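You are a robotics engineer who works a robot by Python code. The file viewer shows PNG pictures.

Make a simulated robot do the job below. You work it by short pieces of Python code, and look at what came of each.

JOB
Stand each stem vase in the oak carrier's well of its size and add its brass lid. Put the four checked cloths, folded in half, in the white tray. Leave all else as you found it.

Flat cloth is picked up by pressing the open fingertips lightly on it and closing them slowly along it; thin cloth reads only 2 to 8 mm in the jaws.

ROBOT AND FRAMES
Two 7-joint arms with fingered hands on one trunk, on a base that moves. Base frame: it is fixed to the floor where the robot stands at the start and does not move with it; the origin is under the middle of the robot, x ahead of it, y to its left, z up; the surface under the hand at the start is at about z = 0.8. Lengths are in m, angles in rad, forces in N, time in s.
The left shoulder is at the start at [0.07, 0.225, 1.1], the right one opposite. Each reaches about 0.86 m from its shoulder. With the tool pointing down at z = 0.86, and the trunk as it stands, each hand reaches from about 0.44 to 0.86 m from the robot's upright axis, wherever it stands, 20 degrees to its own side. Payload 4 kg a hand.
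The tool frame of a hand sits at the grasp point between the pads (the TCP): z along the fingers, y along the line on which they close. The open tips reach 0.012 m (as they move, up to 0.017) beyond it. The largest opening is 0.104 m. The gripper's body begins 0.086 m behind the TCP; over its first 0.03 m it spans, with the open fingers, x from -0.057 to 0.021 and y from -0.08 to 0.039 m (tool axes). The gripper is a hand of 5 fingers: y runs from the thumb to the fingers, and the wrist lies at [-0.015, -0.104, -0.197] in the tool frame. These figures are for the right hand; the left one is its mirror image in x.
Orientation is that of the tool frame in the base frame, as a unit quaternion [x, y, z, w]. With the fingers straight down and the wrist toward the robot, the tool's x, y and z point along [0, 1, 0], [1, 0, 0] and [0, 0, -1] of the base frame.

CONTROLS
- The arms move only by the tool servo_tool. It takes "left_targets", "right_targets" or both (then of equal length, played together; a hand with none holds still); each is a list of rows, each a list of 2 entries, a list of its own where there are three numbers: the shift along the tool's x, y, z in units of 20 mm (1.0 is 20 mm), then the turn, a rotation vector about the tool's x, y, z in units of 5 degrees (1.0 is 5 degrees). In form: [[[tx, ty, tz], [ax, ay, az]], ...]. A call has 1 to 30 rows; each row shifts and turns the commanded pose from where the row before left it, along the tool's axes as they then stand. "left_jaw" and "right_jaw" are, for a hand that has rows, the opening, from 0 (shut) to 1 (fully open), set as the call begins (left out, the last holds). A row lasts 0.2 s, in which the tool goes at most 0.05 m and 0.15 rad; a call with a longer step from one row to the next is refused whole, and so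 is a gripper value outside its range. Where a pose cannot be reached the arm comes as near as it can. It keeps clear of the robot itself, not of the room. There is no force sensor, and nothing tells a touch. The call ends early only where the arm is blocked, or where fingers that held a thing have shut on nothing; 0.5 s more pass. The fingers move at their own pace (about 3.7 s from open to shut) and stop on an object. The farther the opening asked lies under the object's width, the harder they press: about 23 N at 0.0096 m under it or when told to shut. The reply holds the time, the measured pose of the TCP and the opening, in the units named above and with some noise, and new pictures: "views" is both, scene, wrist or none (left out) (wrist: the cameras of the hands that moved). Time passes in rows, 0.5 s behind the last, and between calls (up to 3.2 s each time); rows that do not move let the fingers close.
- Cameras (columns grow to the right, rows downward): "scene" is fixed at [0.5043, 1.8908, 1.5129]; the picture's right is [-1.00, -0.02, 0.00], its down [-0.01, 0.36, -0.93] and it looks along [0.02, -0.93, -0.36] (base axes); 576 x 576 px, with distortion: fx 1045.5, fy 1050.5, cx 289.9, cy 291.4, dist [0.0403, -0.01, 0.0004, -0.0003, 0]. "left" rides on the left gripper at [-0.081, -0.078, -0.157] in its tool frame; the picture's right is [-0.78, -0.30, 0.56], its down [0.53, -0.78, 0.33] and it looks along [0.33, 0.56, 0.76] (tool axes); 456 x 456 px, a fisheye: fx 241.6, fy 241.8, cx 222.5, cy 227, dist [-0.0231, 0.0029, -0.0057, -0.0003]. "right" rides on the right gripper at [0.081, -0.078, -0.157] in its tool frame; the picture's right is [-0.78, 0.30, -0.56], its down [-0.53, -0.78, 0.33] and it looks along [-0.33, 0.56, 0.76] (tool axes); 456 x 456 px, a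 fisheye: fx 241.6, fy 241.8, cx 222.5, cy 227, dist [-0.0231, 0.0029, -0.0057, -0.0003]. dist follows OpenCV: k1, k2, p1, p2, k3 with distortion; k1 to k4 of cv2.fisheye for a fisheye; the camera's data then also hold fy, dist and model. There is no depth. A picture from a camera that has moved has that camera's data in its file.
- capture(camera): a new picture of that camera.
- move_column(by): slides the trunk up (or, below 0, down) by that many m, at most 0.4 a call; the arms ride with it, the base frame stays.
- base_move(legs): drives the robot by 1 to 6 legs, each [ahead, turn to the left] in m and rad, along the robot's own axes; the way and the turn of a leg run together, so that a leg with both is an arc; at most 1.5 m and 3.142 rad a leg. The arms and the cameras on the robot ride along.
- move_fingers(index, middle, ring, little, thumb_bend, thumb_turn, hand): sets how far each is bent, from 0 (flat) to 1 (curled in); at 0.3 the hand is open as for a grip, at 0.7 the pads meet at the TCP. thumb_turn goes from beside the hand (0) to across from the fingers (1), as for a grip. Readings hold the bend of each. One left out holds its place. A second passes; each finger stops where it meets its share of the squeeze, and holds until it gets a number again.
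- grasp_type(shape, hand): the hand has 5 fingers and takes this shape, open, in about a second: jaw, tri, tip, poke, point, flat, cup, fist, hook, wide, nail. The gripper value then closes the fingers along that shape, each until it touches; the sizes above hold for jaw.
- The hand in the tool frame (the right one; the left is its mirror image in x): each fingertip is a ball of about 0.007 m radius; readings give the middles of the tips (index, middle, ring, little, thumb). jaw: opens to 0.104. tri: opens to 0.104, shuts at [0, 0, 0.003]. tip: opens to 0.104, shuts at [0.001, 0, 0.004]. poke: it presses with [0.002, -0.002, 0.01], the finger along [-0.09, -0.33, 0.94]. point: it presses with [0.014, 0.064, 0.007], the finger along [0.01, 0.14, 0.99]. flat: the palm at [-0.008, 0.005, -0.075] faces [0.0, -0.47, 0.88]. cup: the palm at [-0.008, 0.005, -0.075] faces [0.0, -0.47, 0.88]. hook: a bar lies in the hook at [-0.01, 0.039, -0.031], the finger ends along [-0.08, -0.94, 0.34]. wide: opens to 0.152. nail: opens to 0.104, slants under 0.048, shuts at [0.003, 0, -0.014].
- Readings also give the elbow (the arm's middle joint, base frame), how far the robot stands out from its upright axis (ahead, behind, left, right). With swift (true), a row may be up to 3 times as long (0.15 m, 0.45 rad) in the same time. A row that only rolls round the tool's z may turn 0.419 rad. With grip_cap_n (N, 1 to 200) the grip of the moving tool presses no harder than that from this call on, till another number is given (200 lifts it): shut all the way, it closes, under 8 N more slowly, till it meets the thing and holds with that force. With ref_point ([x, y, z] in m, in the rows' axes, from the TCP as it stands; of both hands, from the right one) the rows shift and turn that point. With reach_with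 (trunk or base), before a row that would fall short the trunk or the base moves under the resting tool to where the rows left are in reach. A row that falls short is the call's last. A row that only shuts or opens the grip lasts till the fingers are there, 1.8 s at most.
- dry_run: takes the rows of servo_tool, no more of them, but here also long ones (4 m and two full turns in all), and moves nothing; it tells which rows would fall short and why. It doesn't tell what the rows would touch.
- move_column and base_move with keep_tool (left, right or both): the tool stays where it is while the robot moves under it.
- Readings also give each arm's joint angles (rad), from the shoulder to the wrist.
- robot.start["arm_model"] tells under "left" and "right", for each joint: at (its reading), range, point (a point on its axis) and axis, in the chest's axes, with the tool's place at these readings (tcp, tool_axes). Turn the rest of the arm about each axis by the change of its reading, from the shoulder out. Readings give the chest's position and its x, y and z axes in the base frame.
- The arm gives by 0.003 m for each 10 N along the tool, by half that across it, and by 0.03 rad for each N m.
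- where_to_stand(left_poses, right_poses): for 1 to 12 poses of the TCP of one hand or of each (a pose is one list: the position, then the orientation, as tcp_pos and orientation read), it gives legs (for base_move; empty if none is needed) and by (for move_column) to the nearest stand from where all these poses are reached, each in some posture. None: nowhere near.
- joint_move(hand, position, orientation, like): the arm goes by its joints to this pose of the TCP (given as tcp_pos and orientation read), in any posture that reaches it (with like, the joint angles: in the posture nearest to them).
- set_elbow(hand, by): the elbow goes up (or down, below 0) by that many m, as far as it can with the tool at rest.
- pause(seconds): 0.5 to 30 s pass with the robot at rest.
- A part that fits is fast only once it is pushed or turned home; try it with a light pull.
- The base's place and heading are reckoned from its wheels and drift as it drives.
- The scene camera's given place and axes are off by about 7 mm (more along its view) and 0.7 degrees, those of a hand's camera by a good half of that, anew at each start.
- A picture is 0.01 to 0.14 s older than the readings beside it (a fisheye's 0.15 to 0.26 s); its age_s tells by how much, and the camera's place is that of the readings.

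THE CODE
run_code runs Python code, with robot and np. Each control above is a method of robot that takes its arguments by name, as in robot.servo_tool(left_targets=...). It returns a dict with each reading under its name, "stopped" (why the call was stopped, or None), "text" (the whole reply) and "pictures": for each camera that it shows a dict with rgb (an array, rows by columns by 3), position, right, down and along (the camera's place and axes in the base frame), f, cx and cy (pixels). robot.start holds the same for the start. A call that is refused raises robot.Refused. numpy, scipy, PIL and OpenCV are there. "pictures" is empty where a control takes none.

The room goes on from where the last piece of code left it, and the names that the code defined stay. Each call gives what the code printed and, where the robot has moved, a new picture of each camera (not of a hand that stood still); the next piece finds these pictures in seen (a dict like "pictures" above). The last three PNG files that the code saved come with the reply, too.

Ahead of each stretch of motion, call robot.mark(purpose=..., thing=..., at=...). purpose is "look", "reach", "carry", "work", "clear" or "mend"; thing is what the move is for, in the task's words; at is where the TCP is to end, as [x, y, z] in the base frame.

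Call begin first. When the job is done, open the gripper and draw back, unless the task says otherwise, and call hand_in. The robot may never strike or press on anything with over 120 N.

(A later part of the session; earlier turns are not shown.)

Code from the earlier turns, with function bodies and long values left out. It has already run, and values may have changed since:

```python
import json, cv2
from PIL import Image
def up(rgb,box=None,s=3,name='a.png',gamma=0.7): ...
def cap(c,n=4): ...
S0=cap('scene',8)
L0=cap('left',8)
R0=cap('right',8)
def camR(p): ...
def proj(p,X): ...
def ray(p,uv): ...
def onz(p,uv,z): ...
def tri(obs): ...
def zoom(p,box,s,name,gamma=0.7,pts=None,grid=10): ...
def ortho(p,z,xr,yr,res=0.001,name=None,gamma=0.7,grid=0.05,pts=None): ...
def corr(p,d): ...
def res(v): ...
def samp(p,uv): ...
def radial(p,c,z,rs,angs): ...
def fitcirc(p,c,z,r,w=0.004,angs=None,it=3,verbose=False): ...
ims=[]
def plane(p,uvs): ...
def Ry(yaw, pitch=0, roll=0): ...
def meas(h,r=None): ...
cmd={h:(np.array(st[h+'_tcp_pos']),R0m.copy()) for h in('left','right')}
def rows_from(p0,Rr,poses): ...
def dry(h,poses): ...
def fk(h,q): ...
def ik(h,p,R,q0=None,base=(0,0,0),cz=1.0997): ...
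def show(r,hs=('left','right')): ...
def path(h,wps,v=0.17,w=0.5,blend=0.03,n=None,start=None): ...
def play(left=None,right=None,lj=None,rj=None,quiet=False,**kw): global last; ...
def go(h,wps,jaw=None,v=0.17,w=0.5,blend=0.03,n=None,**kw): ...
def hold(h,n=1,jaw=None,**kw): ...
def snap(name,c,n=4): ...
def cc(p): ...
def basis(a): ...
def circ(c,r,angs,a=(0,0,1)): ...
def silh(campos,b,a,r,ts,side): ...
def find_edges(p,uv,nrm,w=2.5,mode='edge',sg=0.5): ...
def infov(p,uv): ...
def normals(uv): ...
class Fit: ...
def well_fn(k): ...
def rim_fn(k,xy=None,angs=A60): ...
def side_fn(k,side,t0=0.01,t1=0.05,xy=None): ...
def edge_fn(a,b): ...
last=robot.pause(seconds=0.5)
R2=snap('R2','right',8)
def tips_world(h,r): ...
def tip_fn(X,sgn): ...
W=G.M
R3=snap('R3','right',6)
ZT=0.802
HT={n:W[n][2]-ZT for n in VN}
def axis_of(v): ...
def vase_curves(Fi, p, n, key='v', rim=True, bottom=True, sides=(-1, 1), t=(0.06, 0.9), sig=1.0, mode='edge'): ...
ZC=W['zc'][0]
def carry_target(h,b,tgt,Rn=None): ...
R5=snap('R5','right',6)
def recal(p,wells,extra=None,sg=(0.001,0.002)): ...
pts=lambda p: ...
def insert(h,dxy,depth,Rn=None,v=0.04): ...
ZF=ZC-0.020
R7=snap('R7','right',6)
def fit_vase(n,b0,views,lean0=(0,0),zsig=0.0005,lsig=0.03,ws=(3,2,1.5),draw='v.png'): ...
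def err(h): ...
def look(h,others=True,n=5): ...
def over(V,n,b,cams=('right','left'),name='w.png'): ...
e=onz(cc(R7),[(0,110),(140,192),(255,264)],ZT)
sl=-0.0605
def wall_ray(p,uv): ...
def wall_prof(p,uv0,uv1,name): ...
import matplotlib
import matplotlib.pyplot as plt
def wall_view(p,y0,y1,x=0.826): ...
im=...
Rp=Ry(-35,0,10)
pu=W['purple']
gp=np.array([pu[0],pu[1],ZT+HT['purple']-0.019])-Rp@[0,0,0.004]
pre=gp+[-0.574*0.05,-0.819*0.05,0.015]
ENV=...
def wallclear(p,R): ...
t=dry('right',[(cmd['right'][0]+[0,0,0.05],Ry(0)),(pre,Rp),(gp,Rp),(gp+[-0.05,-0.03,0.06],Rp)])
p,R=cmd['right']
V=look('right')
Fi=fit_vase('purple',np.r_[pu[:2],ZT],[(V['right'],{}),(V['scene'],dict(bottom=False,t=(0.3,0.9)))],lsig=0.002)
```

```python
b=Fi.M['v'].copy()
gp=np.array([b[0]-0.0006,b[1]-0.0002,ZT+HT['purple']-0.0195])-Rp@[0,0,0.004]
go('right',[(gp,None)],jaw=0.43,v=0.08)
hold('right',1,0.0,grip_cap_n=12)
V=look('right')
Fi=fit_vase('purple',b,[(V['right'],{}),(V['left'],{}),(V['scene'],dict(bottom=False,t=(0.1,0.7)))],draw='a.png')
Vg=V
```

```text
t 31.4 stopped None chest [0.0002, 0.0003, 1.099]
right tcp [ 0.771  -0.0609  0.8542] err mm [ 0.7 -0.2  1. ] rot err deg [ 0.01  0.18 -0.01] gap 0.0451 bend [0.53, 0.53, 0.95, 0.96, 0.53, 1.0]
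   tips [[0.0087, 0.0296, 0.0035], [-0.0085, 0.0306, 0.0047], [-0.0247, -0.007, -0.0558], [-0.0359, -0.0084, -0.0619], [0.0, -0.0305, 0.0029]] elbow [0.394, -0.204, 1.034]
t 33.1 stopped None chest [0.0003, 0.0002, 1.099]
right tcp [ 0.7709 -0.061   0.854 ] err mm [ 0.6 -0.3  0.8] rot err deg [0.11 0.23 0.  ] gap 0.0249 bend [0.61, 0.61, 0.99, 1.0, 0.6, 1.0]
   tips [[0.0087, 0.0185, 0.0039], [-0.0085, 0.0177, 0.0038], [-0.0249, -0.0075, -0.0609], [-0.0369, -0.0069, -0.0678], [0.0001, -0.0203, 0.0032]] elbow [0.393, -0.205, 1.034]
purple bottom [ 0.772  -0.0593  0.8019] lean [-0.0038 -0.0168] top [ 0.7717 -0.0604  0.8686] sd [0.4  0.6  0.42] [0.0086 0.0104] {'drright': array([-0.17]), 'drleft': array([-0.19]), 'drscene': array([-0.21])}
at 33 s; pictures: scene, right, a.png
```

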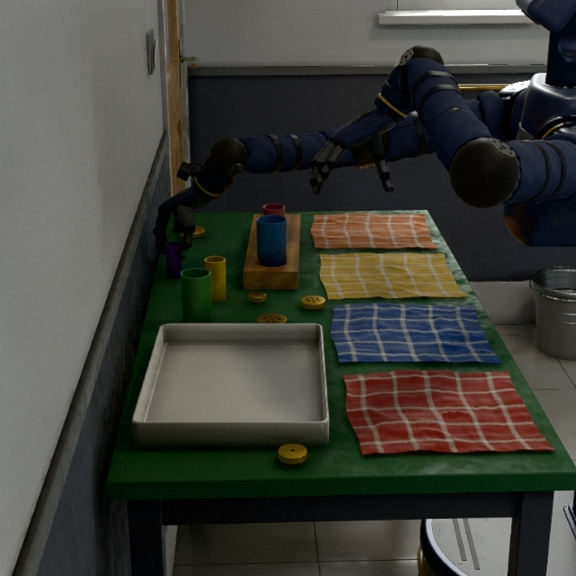

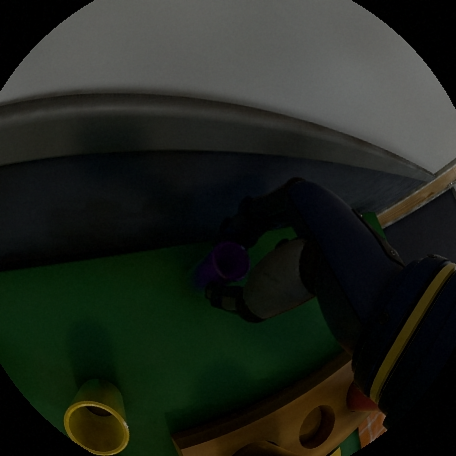

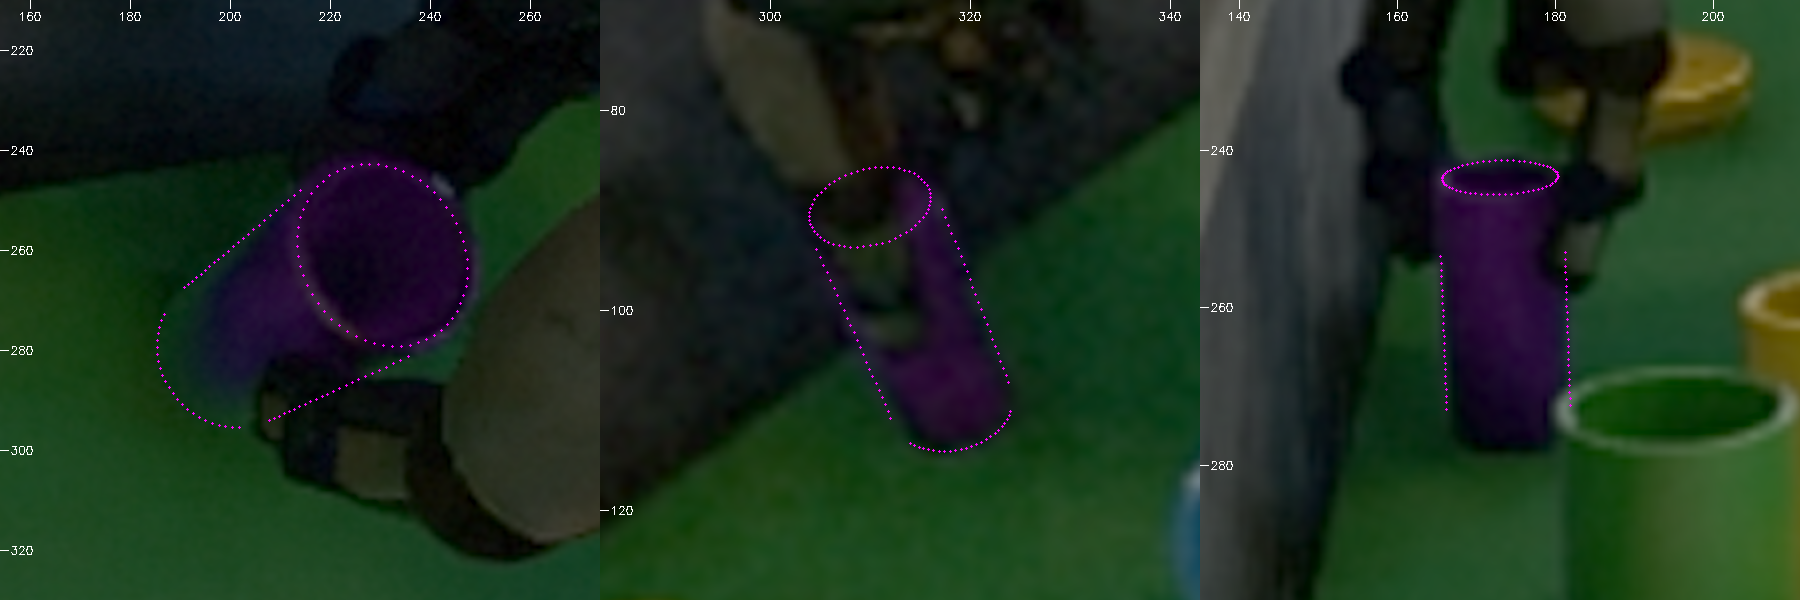

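```python
b=(Fi.M['v']+b+[0.0004,-0.0004,0])/2
tg=carry_target('right',b,[*W['w5'][:2],ZC+0.005])
robot.mark(purpose='carry',thing='purple stem vase',at=[tg[0],tg[1],tg[2]-0.025])
p=cmd['right'][0]
go('right',[(p+[-0.006,-0.002,0.02],None),((0.70,-0.2,p[2]+0.06),None),((0.63,-0.315,p[2]+0.06),None),((tg[0],tg[1],p[2]+0.06),None),(tg,None)],v=0.15,blend=0.04)
V=look('right')
recal(V['right'],[('w4',None),('w2',np.arange(0,200,6))])
Fi=fit_vase('purple',np.r_[W['w5'][:2],ZC+0.005],[(V['right'],{})],zsig=0.0005,lsig=0.01)
print('well',W['w5'])
over(V,'purple',Fi.M['v'])
Image.fromarray(np.hstack([zoom(q['right'],(170,225,270,325),7,None,0.45) for q in(Vg,V)])).save('a.png')
```

```text
t 36.5 stopped None chest [0.0003, -0.0001, 1.0998]
right tcp [ 0.5763 -0.3274  0.8942] err mm [ 0.3  0.1 -0.3] rot err deg [0.11 0.23 0.  ] gap 0.0238 bend [0.61, 0.62, 1.0, 1.0, 0.6, 1.0]
   tips [[0.0087, 0.0185, 0.0039], [-0.0085, 0.0177, 0.0038], [-0.0246, -0.0038, -0.066], [-0.0367, -0.0047, -0.0706], [0.0001, -0.0203, 0.0032]] elbow [0.23, -0.505, 1.027]
right dd [-0.35 -0.3  -0.33  0.1  -0.32  0.33]
purple bottom [ 0.5775 -0.325   0.8433] lean [-0.0019 -0.0059] top [ 0.5774 -0.3254  0.91  ] sd [0.32 0.51 0.49] [0.007  0.0073] {'drright': array([0.29])}
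well [ 0.5775 -0.3266  0.0169]
at 37 s; pictures: scene, right, v.png, w.png, a.png
```

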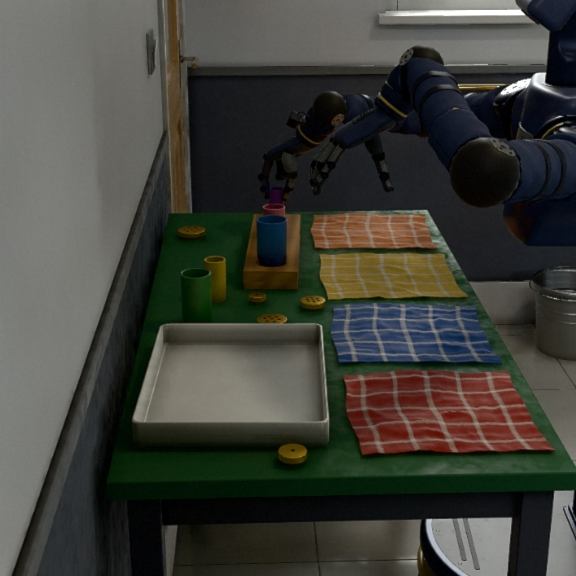

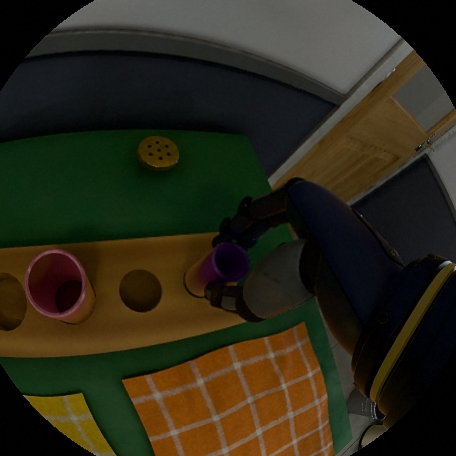

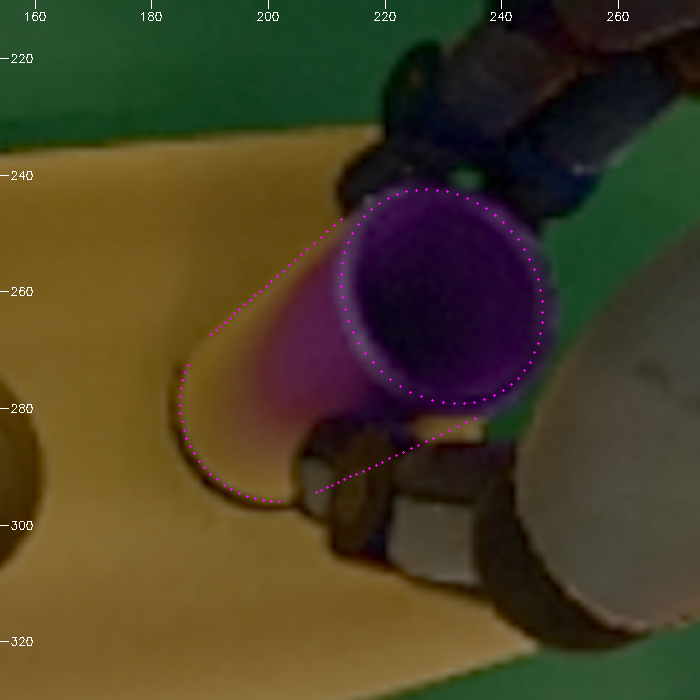

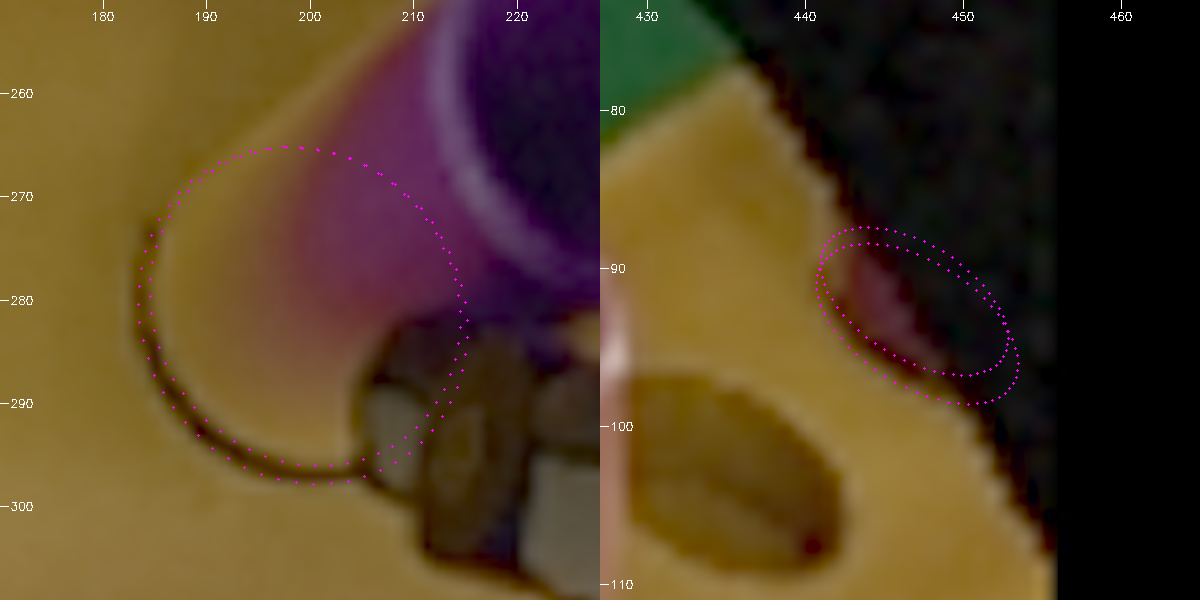

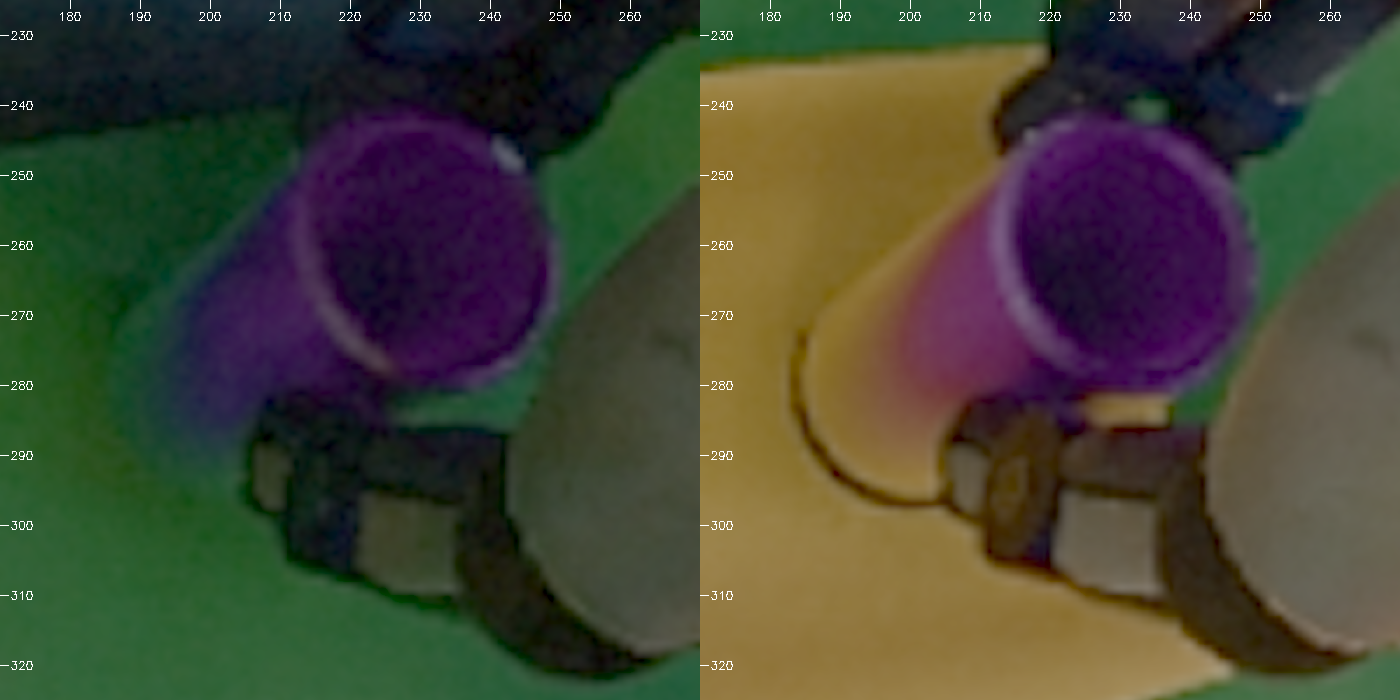

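```python
insert('right',[0.0,-0.0012],0.0252)
V=look('right')
recal(V['right'],[('w4',None)])
Fi=fit_vase('purple',np.r_[W['w5'][:2],ZF],[(V['right'],dict(bottom=False,t=(0.3,0.9)))],zsig=0.001,lsig=0.01)
Image.fromarray(np.hstack([zoom(q['right'],(170,225,270,325),7,None,0.45) for q in(Vg,V)])).save('a.png')
for yaw in(0,-10,-20,-30,-40):
    for nm,pp in(('green',(0.7012,0.1904,0.88)),('w2',(0.578,-0.124,0.9)),('yellow',(0.6795,0.06,0.86)),('w4',(0.578,-0.266,0.9)),('w5',(0.578,-0.327,0.9)),('lE',(0.525,0.657,0.82))):
        print(yaw,nm,round(ik('left',pp,Ry(yaw))[1],2),end='; ')
    print()
```

```text
t 38.4 stopped None chest [0.0001, 0.0001, 1.0999]
right tcp [ 0.5759 -0.3289  0.87  ] err mm [-0.1 -0.2  0.7] rot err deg [ 0.06  0.07 -0.01] gap 0.0232 bend [0.61, 0.62, 1.0, 1.0, 0.6, 1.0]
   tips [[0.0084, 0.0184, 0.0042], [-0.0085, 0.0177, 0.0038], [-0.0246, -0.0038, -0.066], [-0.0367, -0.0047, -0.0706], [0.0021, -0.0214, 0.0028]] elbow [0.225, -0.506, 1.019]
right dd [-1.31  0.25  0.09 -0.22 -0.99  0.17]
purple bottom [ 0.5768 -0.3256  0.8182] lean [0.0035 0.0006] top [ 0.577  -0.3256  0.885 ] sd [0.49 0.89 0.94] [0.0082 0.0094] {'drright': array([0.07])}
0 green 0.0; 0 w2 0.0; 0 yellow 0.0; 0 w4 2.88; 0 w5 6.94; 0 lE 0.0; 
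-10 green 0.0; -10 w2 0.0; -10 yellow 0.0; -10 w4 1.83; -10 w5 5.9; -10 lE 0.0; 
-20 green 0.0; -20 w2 0.0; -20 yellow 0.0; -20 w4 0.92; -20 w5 4.98; -20 lE 0.0; 
-30 green 0.0; -30 w2 0.0; -30 yellow 0.0; -30 w4 0.19; -30 w5 4.24; -30 lE 0.0; 
-40 green 0.0; -40 w2 0.0; -40 yellow 0.0; -40 w4 0.0; -40 w5 3.71; -40 lE 0.23;
at 38 s; pictures: scene, right, v.png, a.png
```

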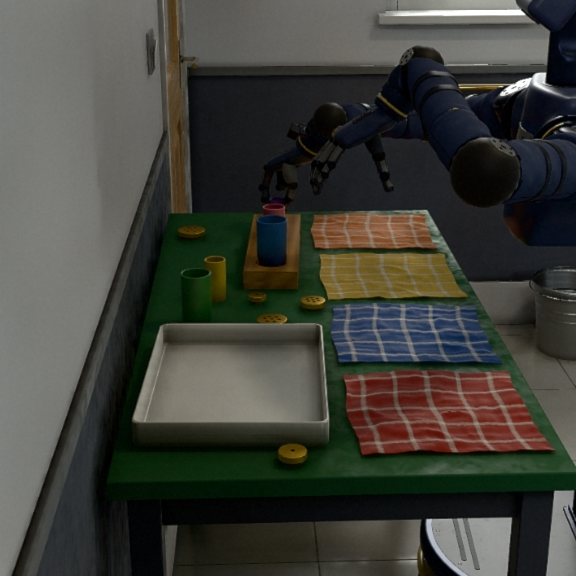

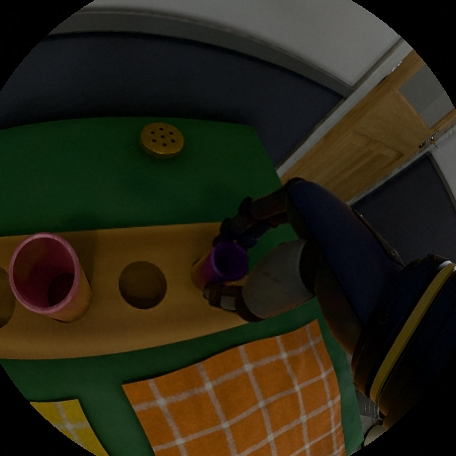

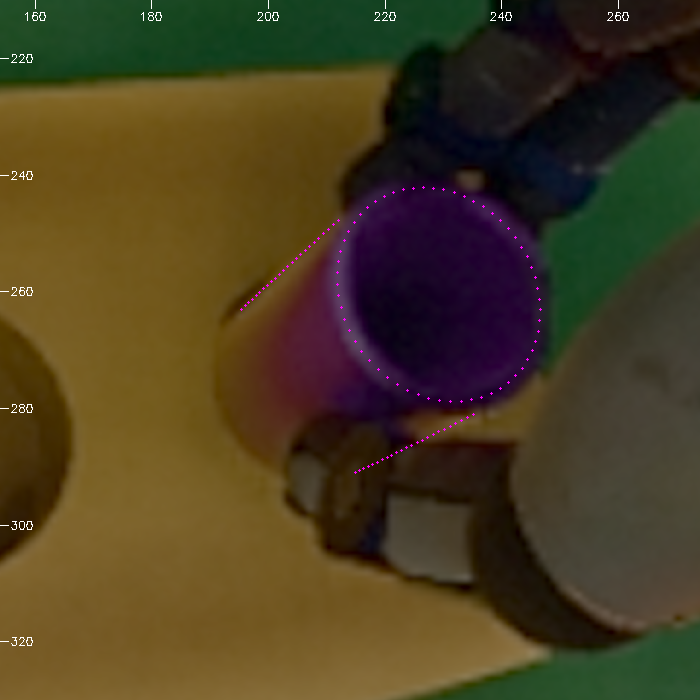

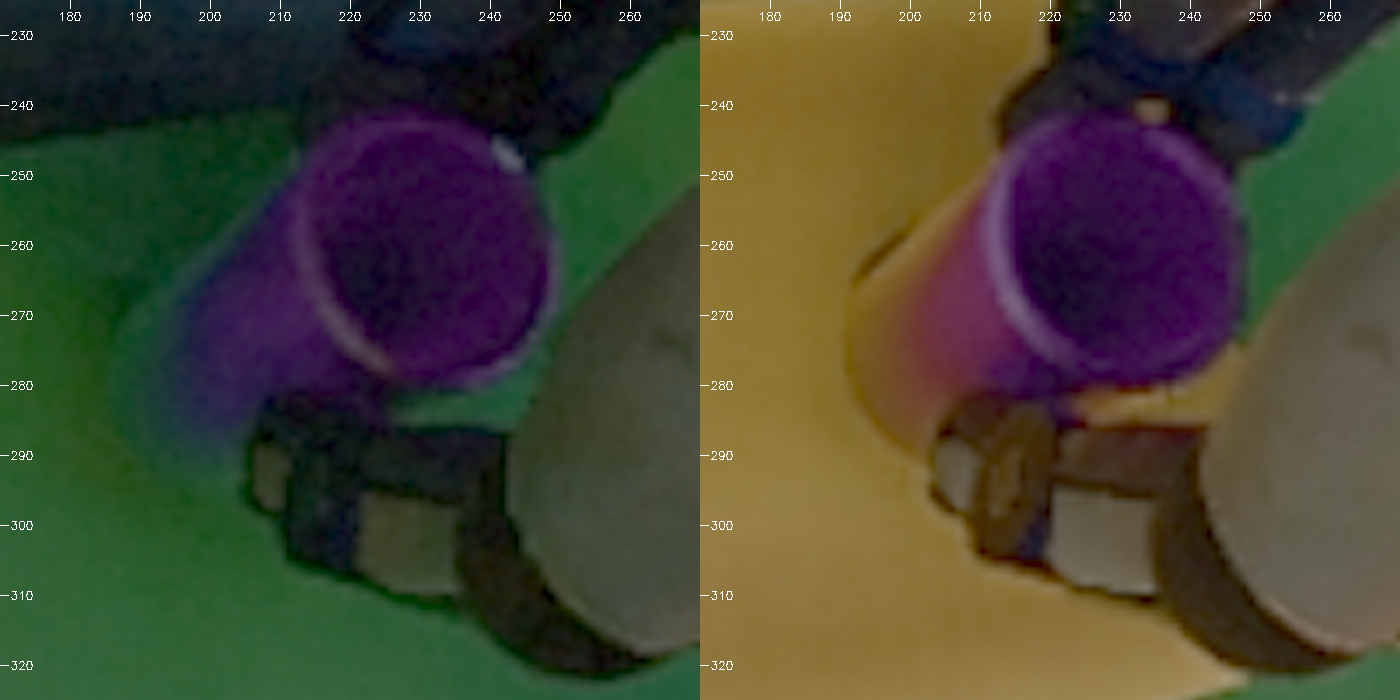

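```python
ye=W['yellow'];hv=np.array([ye[0]-0.0006,ye[1],ye[2]+0.022])
p,R=cmd['right']
wp=[(p+[0,0,0.055],None),((0.69,-0.22,0.96),Ry(-15,0,4)),((0.69,0.0,0.955),Ry(5)),((hv[0],hv[1],0.935),None),(hv,None)]
t=dry('right',[(a,b if b is not None else Ry(5)) for a,b in wp[1:]]+[(hv-[0,0,0.04],Ry(5))]);print(t[:60]);assert t.startswith('every')
robot.mark(purpose='clear',thing='purple stem vase',at=[0.576,-0.329,0.92])
play(right=[(p,R)],rj=0.43)
robot.mark(purpose='reach',thing='yellow stem vase',at=[ye[0],ye[1],ye[2]-0.016])
go('right',wp,jaw=0.5,v=0.19,blend=0.035)
V=look('right')
Fi=fit_vase('yellow',np.r_[ye[:2],ZT],[(V['right'],{}),(V['left'],{})],lsig=0.002)
zoom(V['scene'],(150,130,330,310),6,'s.png',0.6)
```

```text
every row is in reach
right fingertips at the last pose, as 
t 39.9 stopped None chest [0.0002, 0.0, 1.0998]
right tcp [ 0.5761 -0.3289  0.8699] err mm [ 0.1 -0.2  0.6] rot err deg [0.11 0.23 0.  ] gap 0.0441 bend [0.53, 0.53, 0.96, 0.98, 0.53, 1.0]
   tips [[0.009, 0.0289, 0.0037], [-0.0083, 0.0294, 0.0038], [-0.0245, -0.0061, -0.0572], [-0.0369, -0.0083, -0.0644], [0.001, -0.0309, 0.0032]] elbow [0.226, -0.505, 1.019]
t 43.9 stopped None chest [0.0002, 0.0002, 1.1002]
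right tcp [0.6797 0.0605 0.9013] err mm [0.8 0.3 0.7] rot err deg [ 0.    0.   -0.22] gap 0.0517 bend [0.5, 0.5, 0.95, 0.96, 0.51, 1.0]
   tips [[0.0094, 0.0333, 0.0027], [-0.0077, 0.0338, 0.0036], [-0.0248, -0.0065, -0.0544], [-0.0367, -0.0078, -0.0617], [0.0006, -0.0337, 0.003]] elbow [0.395, -0.209, 1.044]
yellow bottom [0.6794 0.0598 0.8023] lean [-0.0001 -0.0003] top [0.6794 0.0597 0.8789] sd [0.33 0.27 0.44] [0.0019 0.0019] {'drright': array([0.03]), 'drleft': array([-0.02])}
at 44 s; pictures: scene, right, v.png, s.png
```

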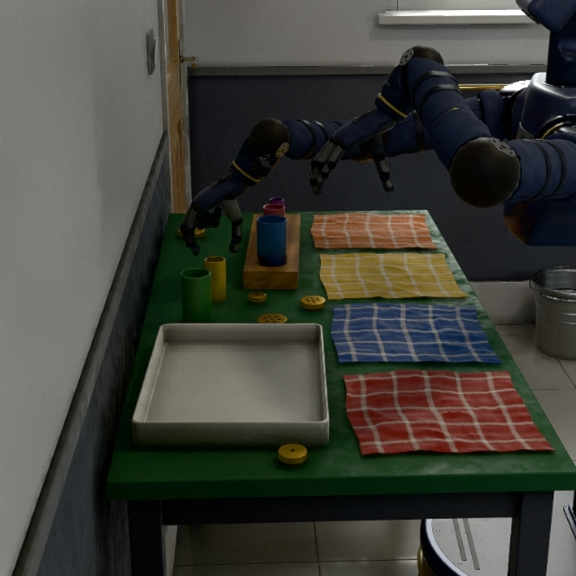

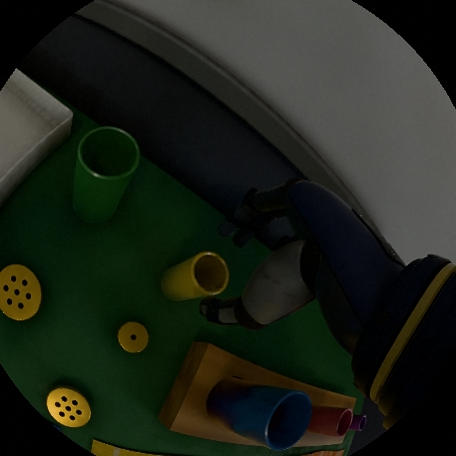

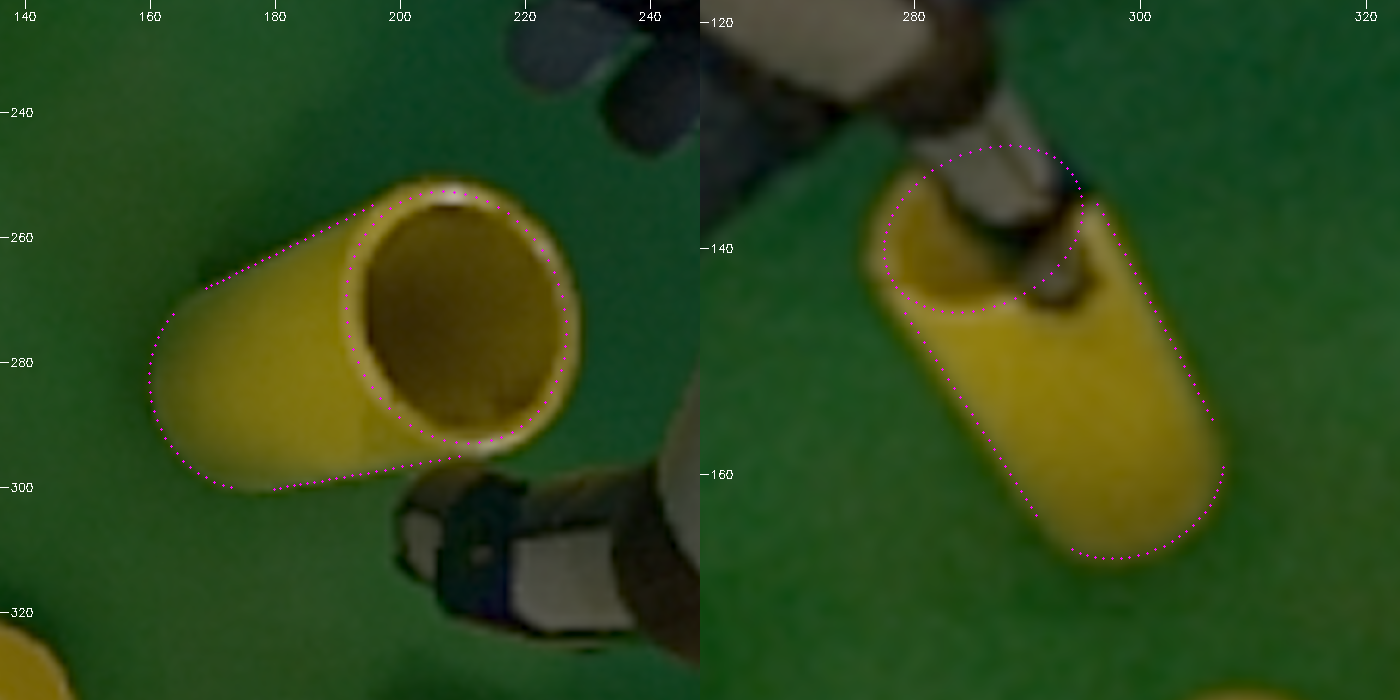

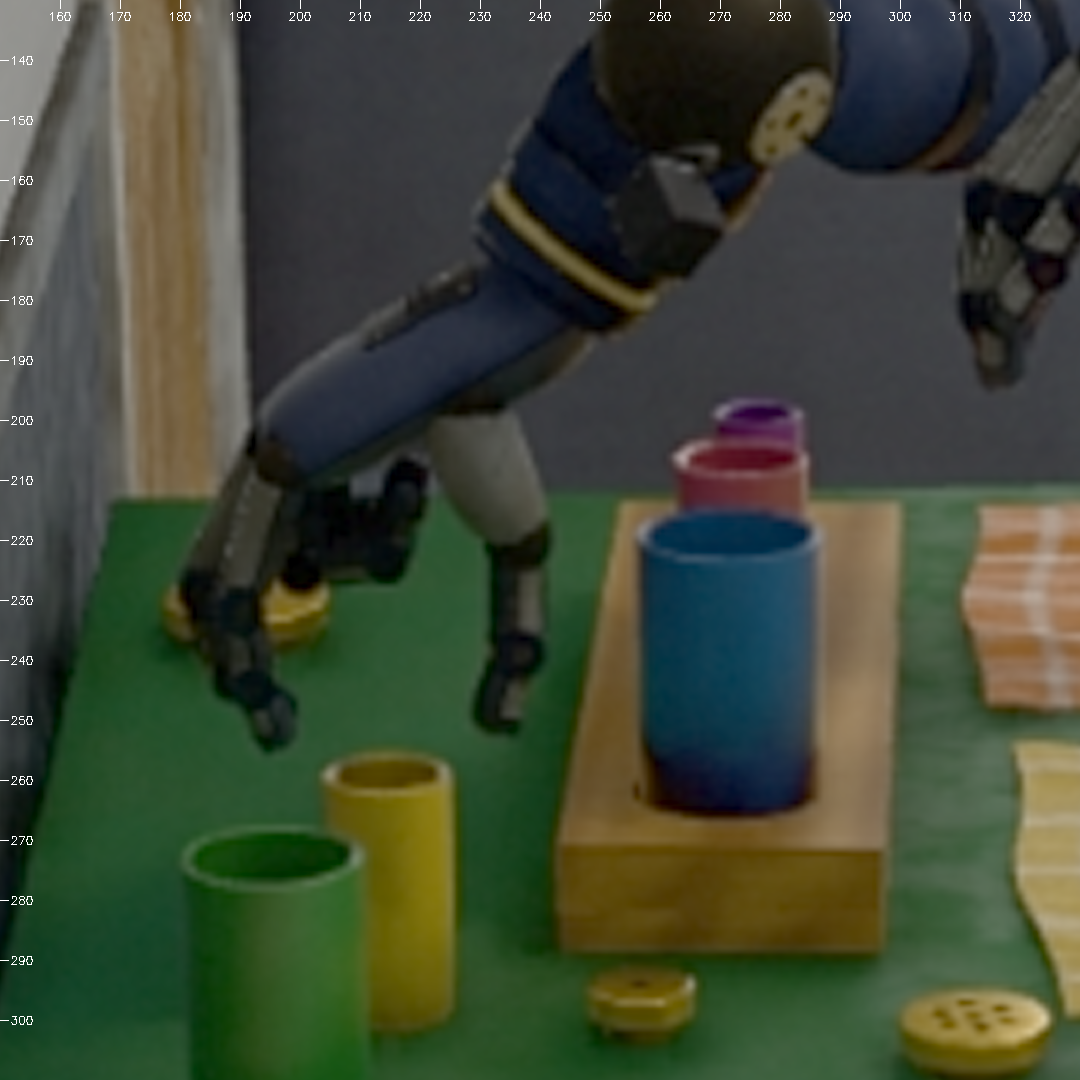

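```python
b=Fi.M['v'].copy()
go('right',[((b[0]-0.0005,b[1]-0.0005,ZT+HT['yellow']-0.0165),None)],v=0.09)
hold('right',1,0.0,grip_cap_n=13)
V=look('right');Vg=V
Fi=fit_vase('yellow',b,[(V['right'],{}),(V['left'],{}),(V['scene'],dict(bottom=False,t=(0.1,0.7),sides=(1,)))],draw='a.png')
assert np.abs(Fi.M['va']).max()<0.025 and 0.025<last['right_finger_gap']<0.04
tg=carry_target('right',Fi.M['v'],[*W['w4'][:2],ZC+0.005],Ry(0))
robot.mark(purpose='carry',thing='yellow stem vase',at=[tg[0],tg[1],tg[2]-0.025])
p=cmd['right'][0]
go('right',[(p+[0,0,0.062],None),((0.68,tg[1]+0.005,p[2]+0.062),Ry(0)),((tg[0],tg[1],p[2]+0.062),None),(tg,None)],v=0.16,blend=0.035)
V=look('right')
recal(V['right'],[('w2',np.arange(0,360,6))],sg=(0.0006,0.001))
Fi=fit_vase('yellow',np.r_[W['w4'][:2],ZC+0.005],[(V['right'],{}),(V['left'],{})],zsig=0.001)
print('well',W['w4'])
over(V,'yellow',Fi.M['v'])
```

```text
t 45.4 stopped None chest [0.0002, 0.0002, 1.1]
right tcp [0.6795 0.0594 0.8628] err mm [0.6 0.1 0.7] rot err deg [ 0.    0.   -0.22] gap 0.0517 bend [0.5, 0.5, 0.95, 0.96, 0.51, 1.0]
   tips [[0.0094, 0.0333, 0.0027], [-0.0077, 0.0338, 0.0036], [-0.0248, -0.0065, -0.0544], [-0.0367, -0.0078, -0.0617], [0.0006, -0.0337, 0.003]] elbow [0.392, -0.212, 1.027]
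t 47.1 stopped None chest [0.0004, 0.0002, 1.1]
right tcp [0.6796 0.0595 0.8623] err mm [0.7 0.2 0.2] rot err deg [ 0.    0.   -0.22] gap 0.0316 bend [0.59, 0.59, 0.99, 1.0, 0.57, 1.0]
   tips [[0.0085, 0.0221, 0.004], [-0.0082, 0.0218, 0.0045], [-0.0251, -0.0071, -0.0614], [-0.0361, -0.0071, -0.0675], [0.0003, -0.0247, 0.0027]] elbow [0.392, -0.212, 1.027]
yellow bottom [0.6784 0.0593 0.8026] lean [0.0113 0.0043] top [0.6793 0.0597 0.8792] sd [0.39 0.37 0.37] [0.0066 0.0064] {'drright': array([0.21]), 'drleft': array([0.05]), 'drscene': array([-0.06])}
t 51.1 stopped None chest [0.0002, 0.0, 1.099]
right tcp [ 0.5783 -0.2662  0.9032] err mm [0.1 0.2 0.4] rot err deg [ 0.24 -0.08 -0.08] gap 0.0314 bend [0.59, 0.59, 1.0, 1.0, 0.57, 1.0]
   tips [[0.01, 0.021, 0.0035], [-0.0097, 0.0217, 0.0031], [-0.0243, -0.0041, -0.0647], [-0.0367, -0.0044, -0.0698], [-0.0013, -0.0249, 0.0029]] elbow [0.254, -0.492, 1.034]
right dd [-0.64 -0.52 -0.49  0.29 -0.55  0.17]
yellow bottom [ 0.5774 -0.2651  0.8435] lean [ 0.0063 -0.0032] top [ 0.5779 -0.2653  0.9202] sd [0.54 0.57 0.85] [0.0068 0.007 ] {'drright': array([0.23]), 'drleft': array([-0.])}
well [ 0.5777 -0.2663  0.0204]
at 51 s; pictures: scene, right, a.png, v.png, w.png
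```

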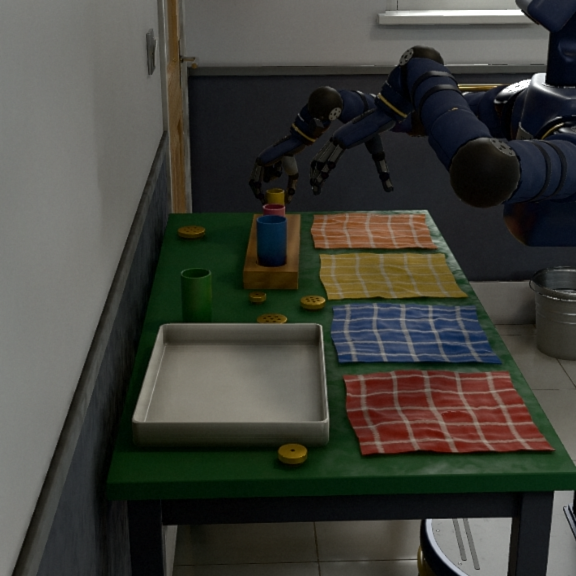

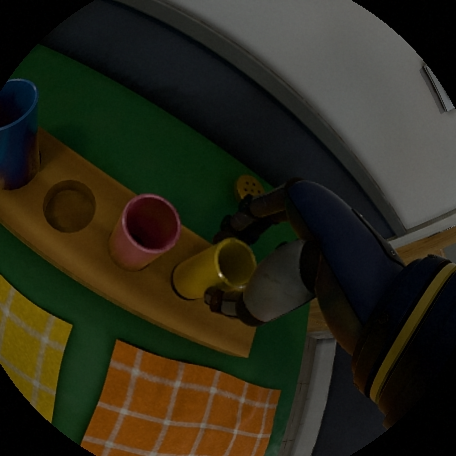

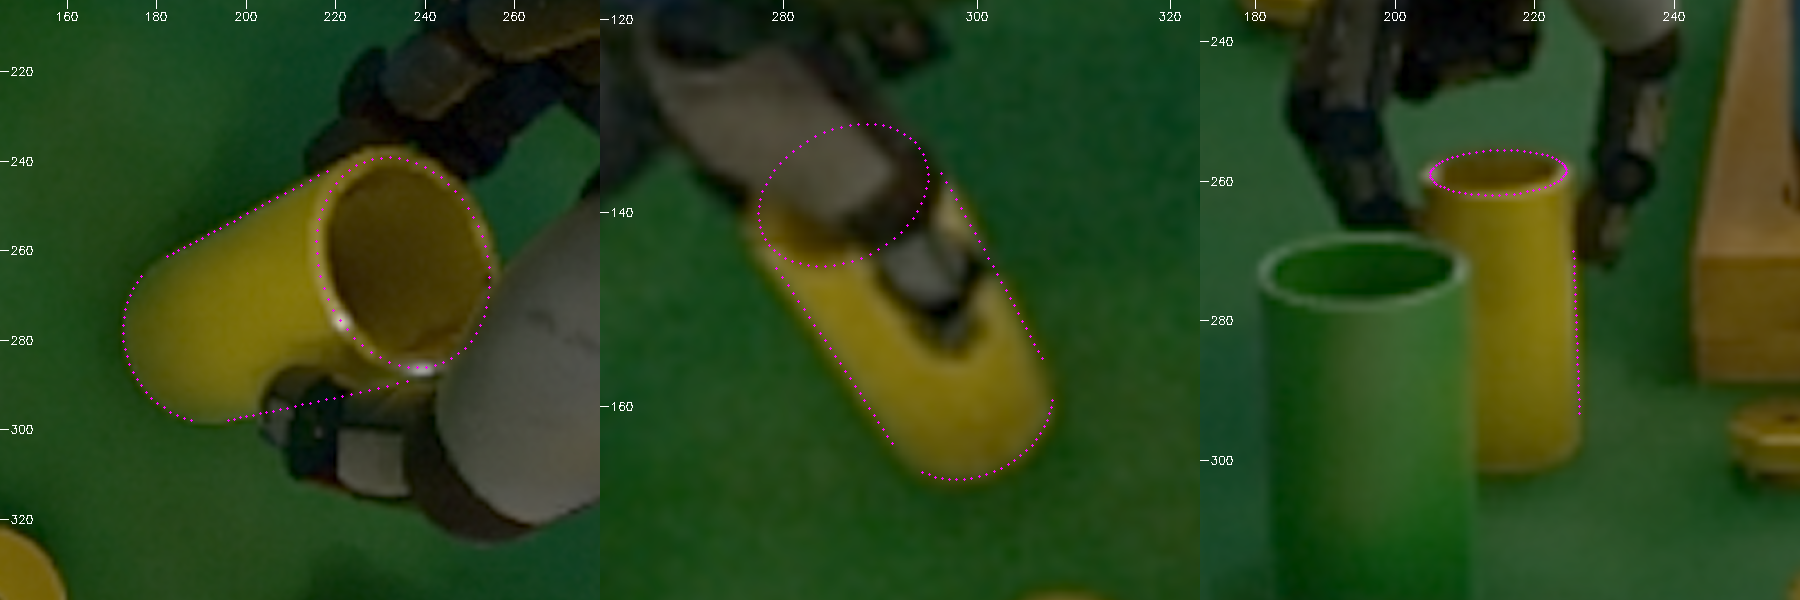

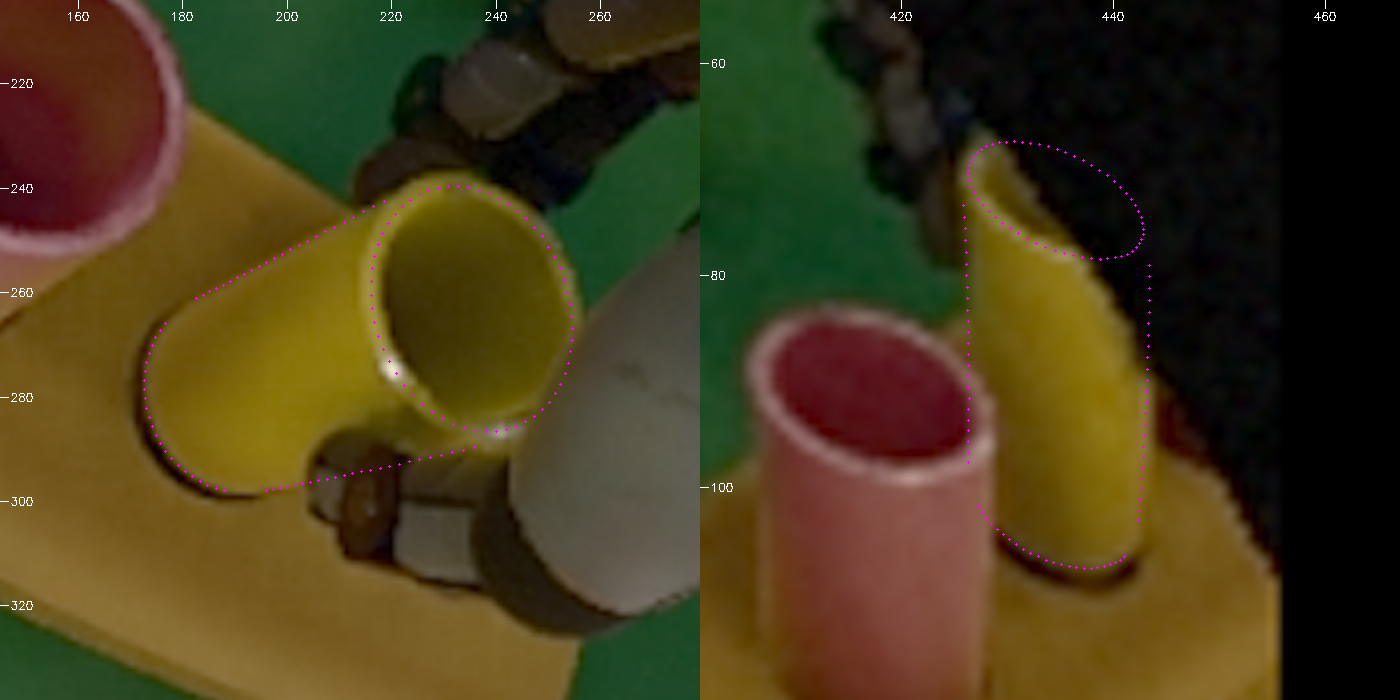

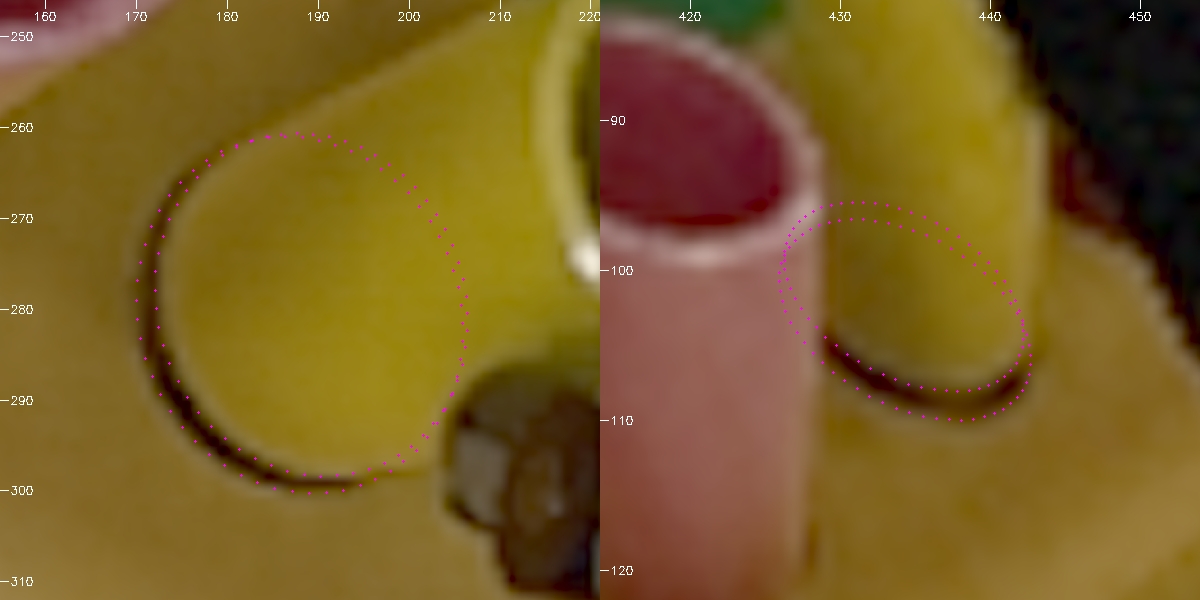

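```python
insert('right',[0.0,-0.0009],0.0255)
V=look('right')
recal(V['right'],[('w2',np.arange(0,360,6))],sg=(0.0006,0.001))
Fi=fit_vase('yellow',np.r_[W['w4'][:2],ZF],[(V['right'],dict(bottom=False,t=(0.3,0.9))),(V['left'],dict(bottom=False,t=(0.3,0.9)))],zsig=0.002,lsig=0.01)
Image.fromarray(np.hstack([zoom(q['right'],(160,225,270,325),7,None,0.45) for q in(Vg,V)])).save('a.png')
```

```text
t 52.8 stopped None chest [0.0, 0.0, 1.0991]
right tcp [ 0.5789 -0.2675  0.8779] err mm [ 0.7 -0.2  0.6] rot err deg [ 0.24 -0.08 -0.08] gap 0.0315 bend [0.59, 0.59, 1.0, 1.0, 0.57, 1.0]
   tips [[0.01, 0.021, 0.0035], [-0.0097, 0.0217, 0.0031], [-0.0243, -0.0041, -0.0647], [-0.0367, -0.0044, -0.0698], [-0.0013, -0.0249, 0.0029]] elbow [0.25, -0.492, 1.025]
right dd [-0.76 -0.38 -0.5   0.21 -0.56  0.07]
yellow bottom [ 0.5778 -0.2663  0.8188] lean [0.0007 0.0002] top [ 0.5779 -0.2663  0.8954] sd [1.05 1.03 1.39] [0.0085 0.0081] {'drright': array([0.27]), 'drleft': array([0.])}
at 53 s; pictures: scene, right, v.png, a.png
```

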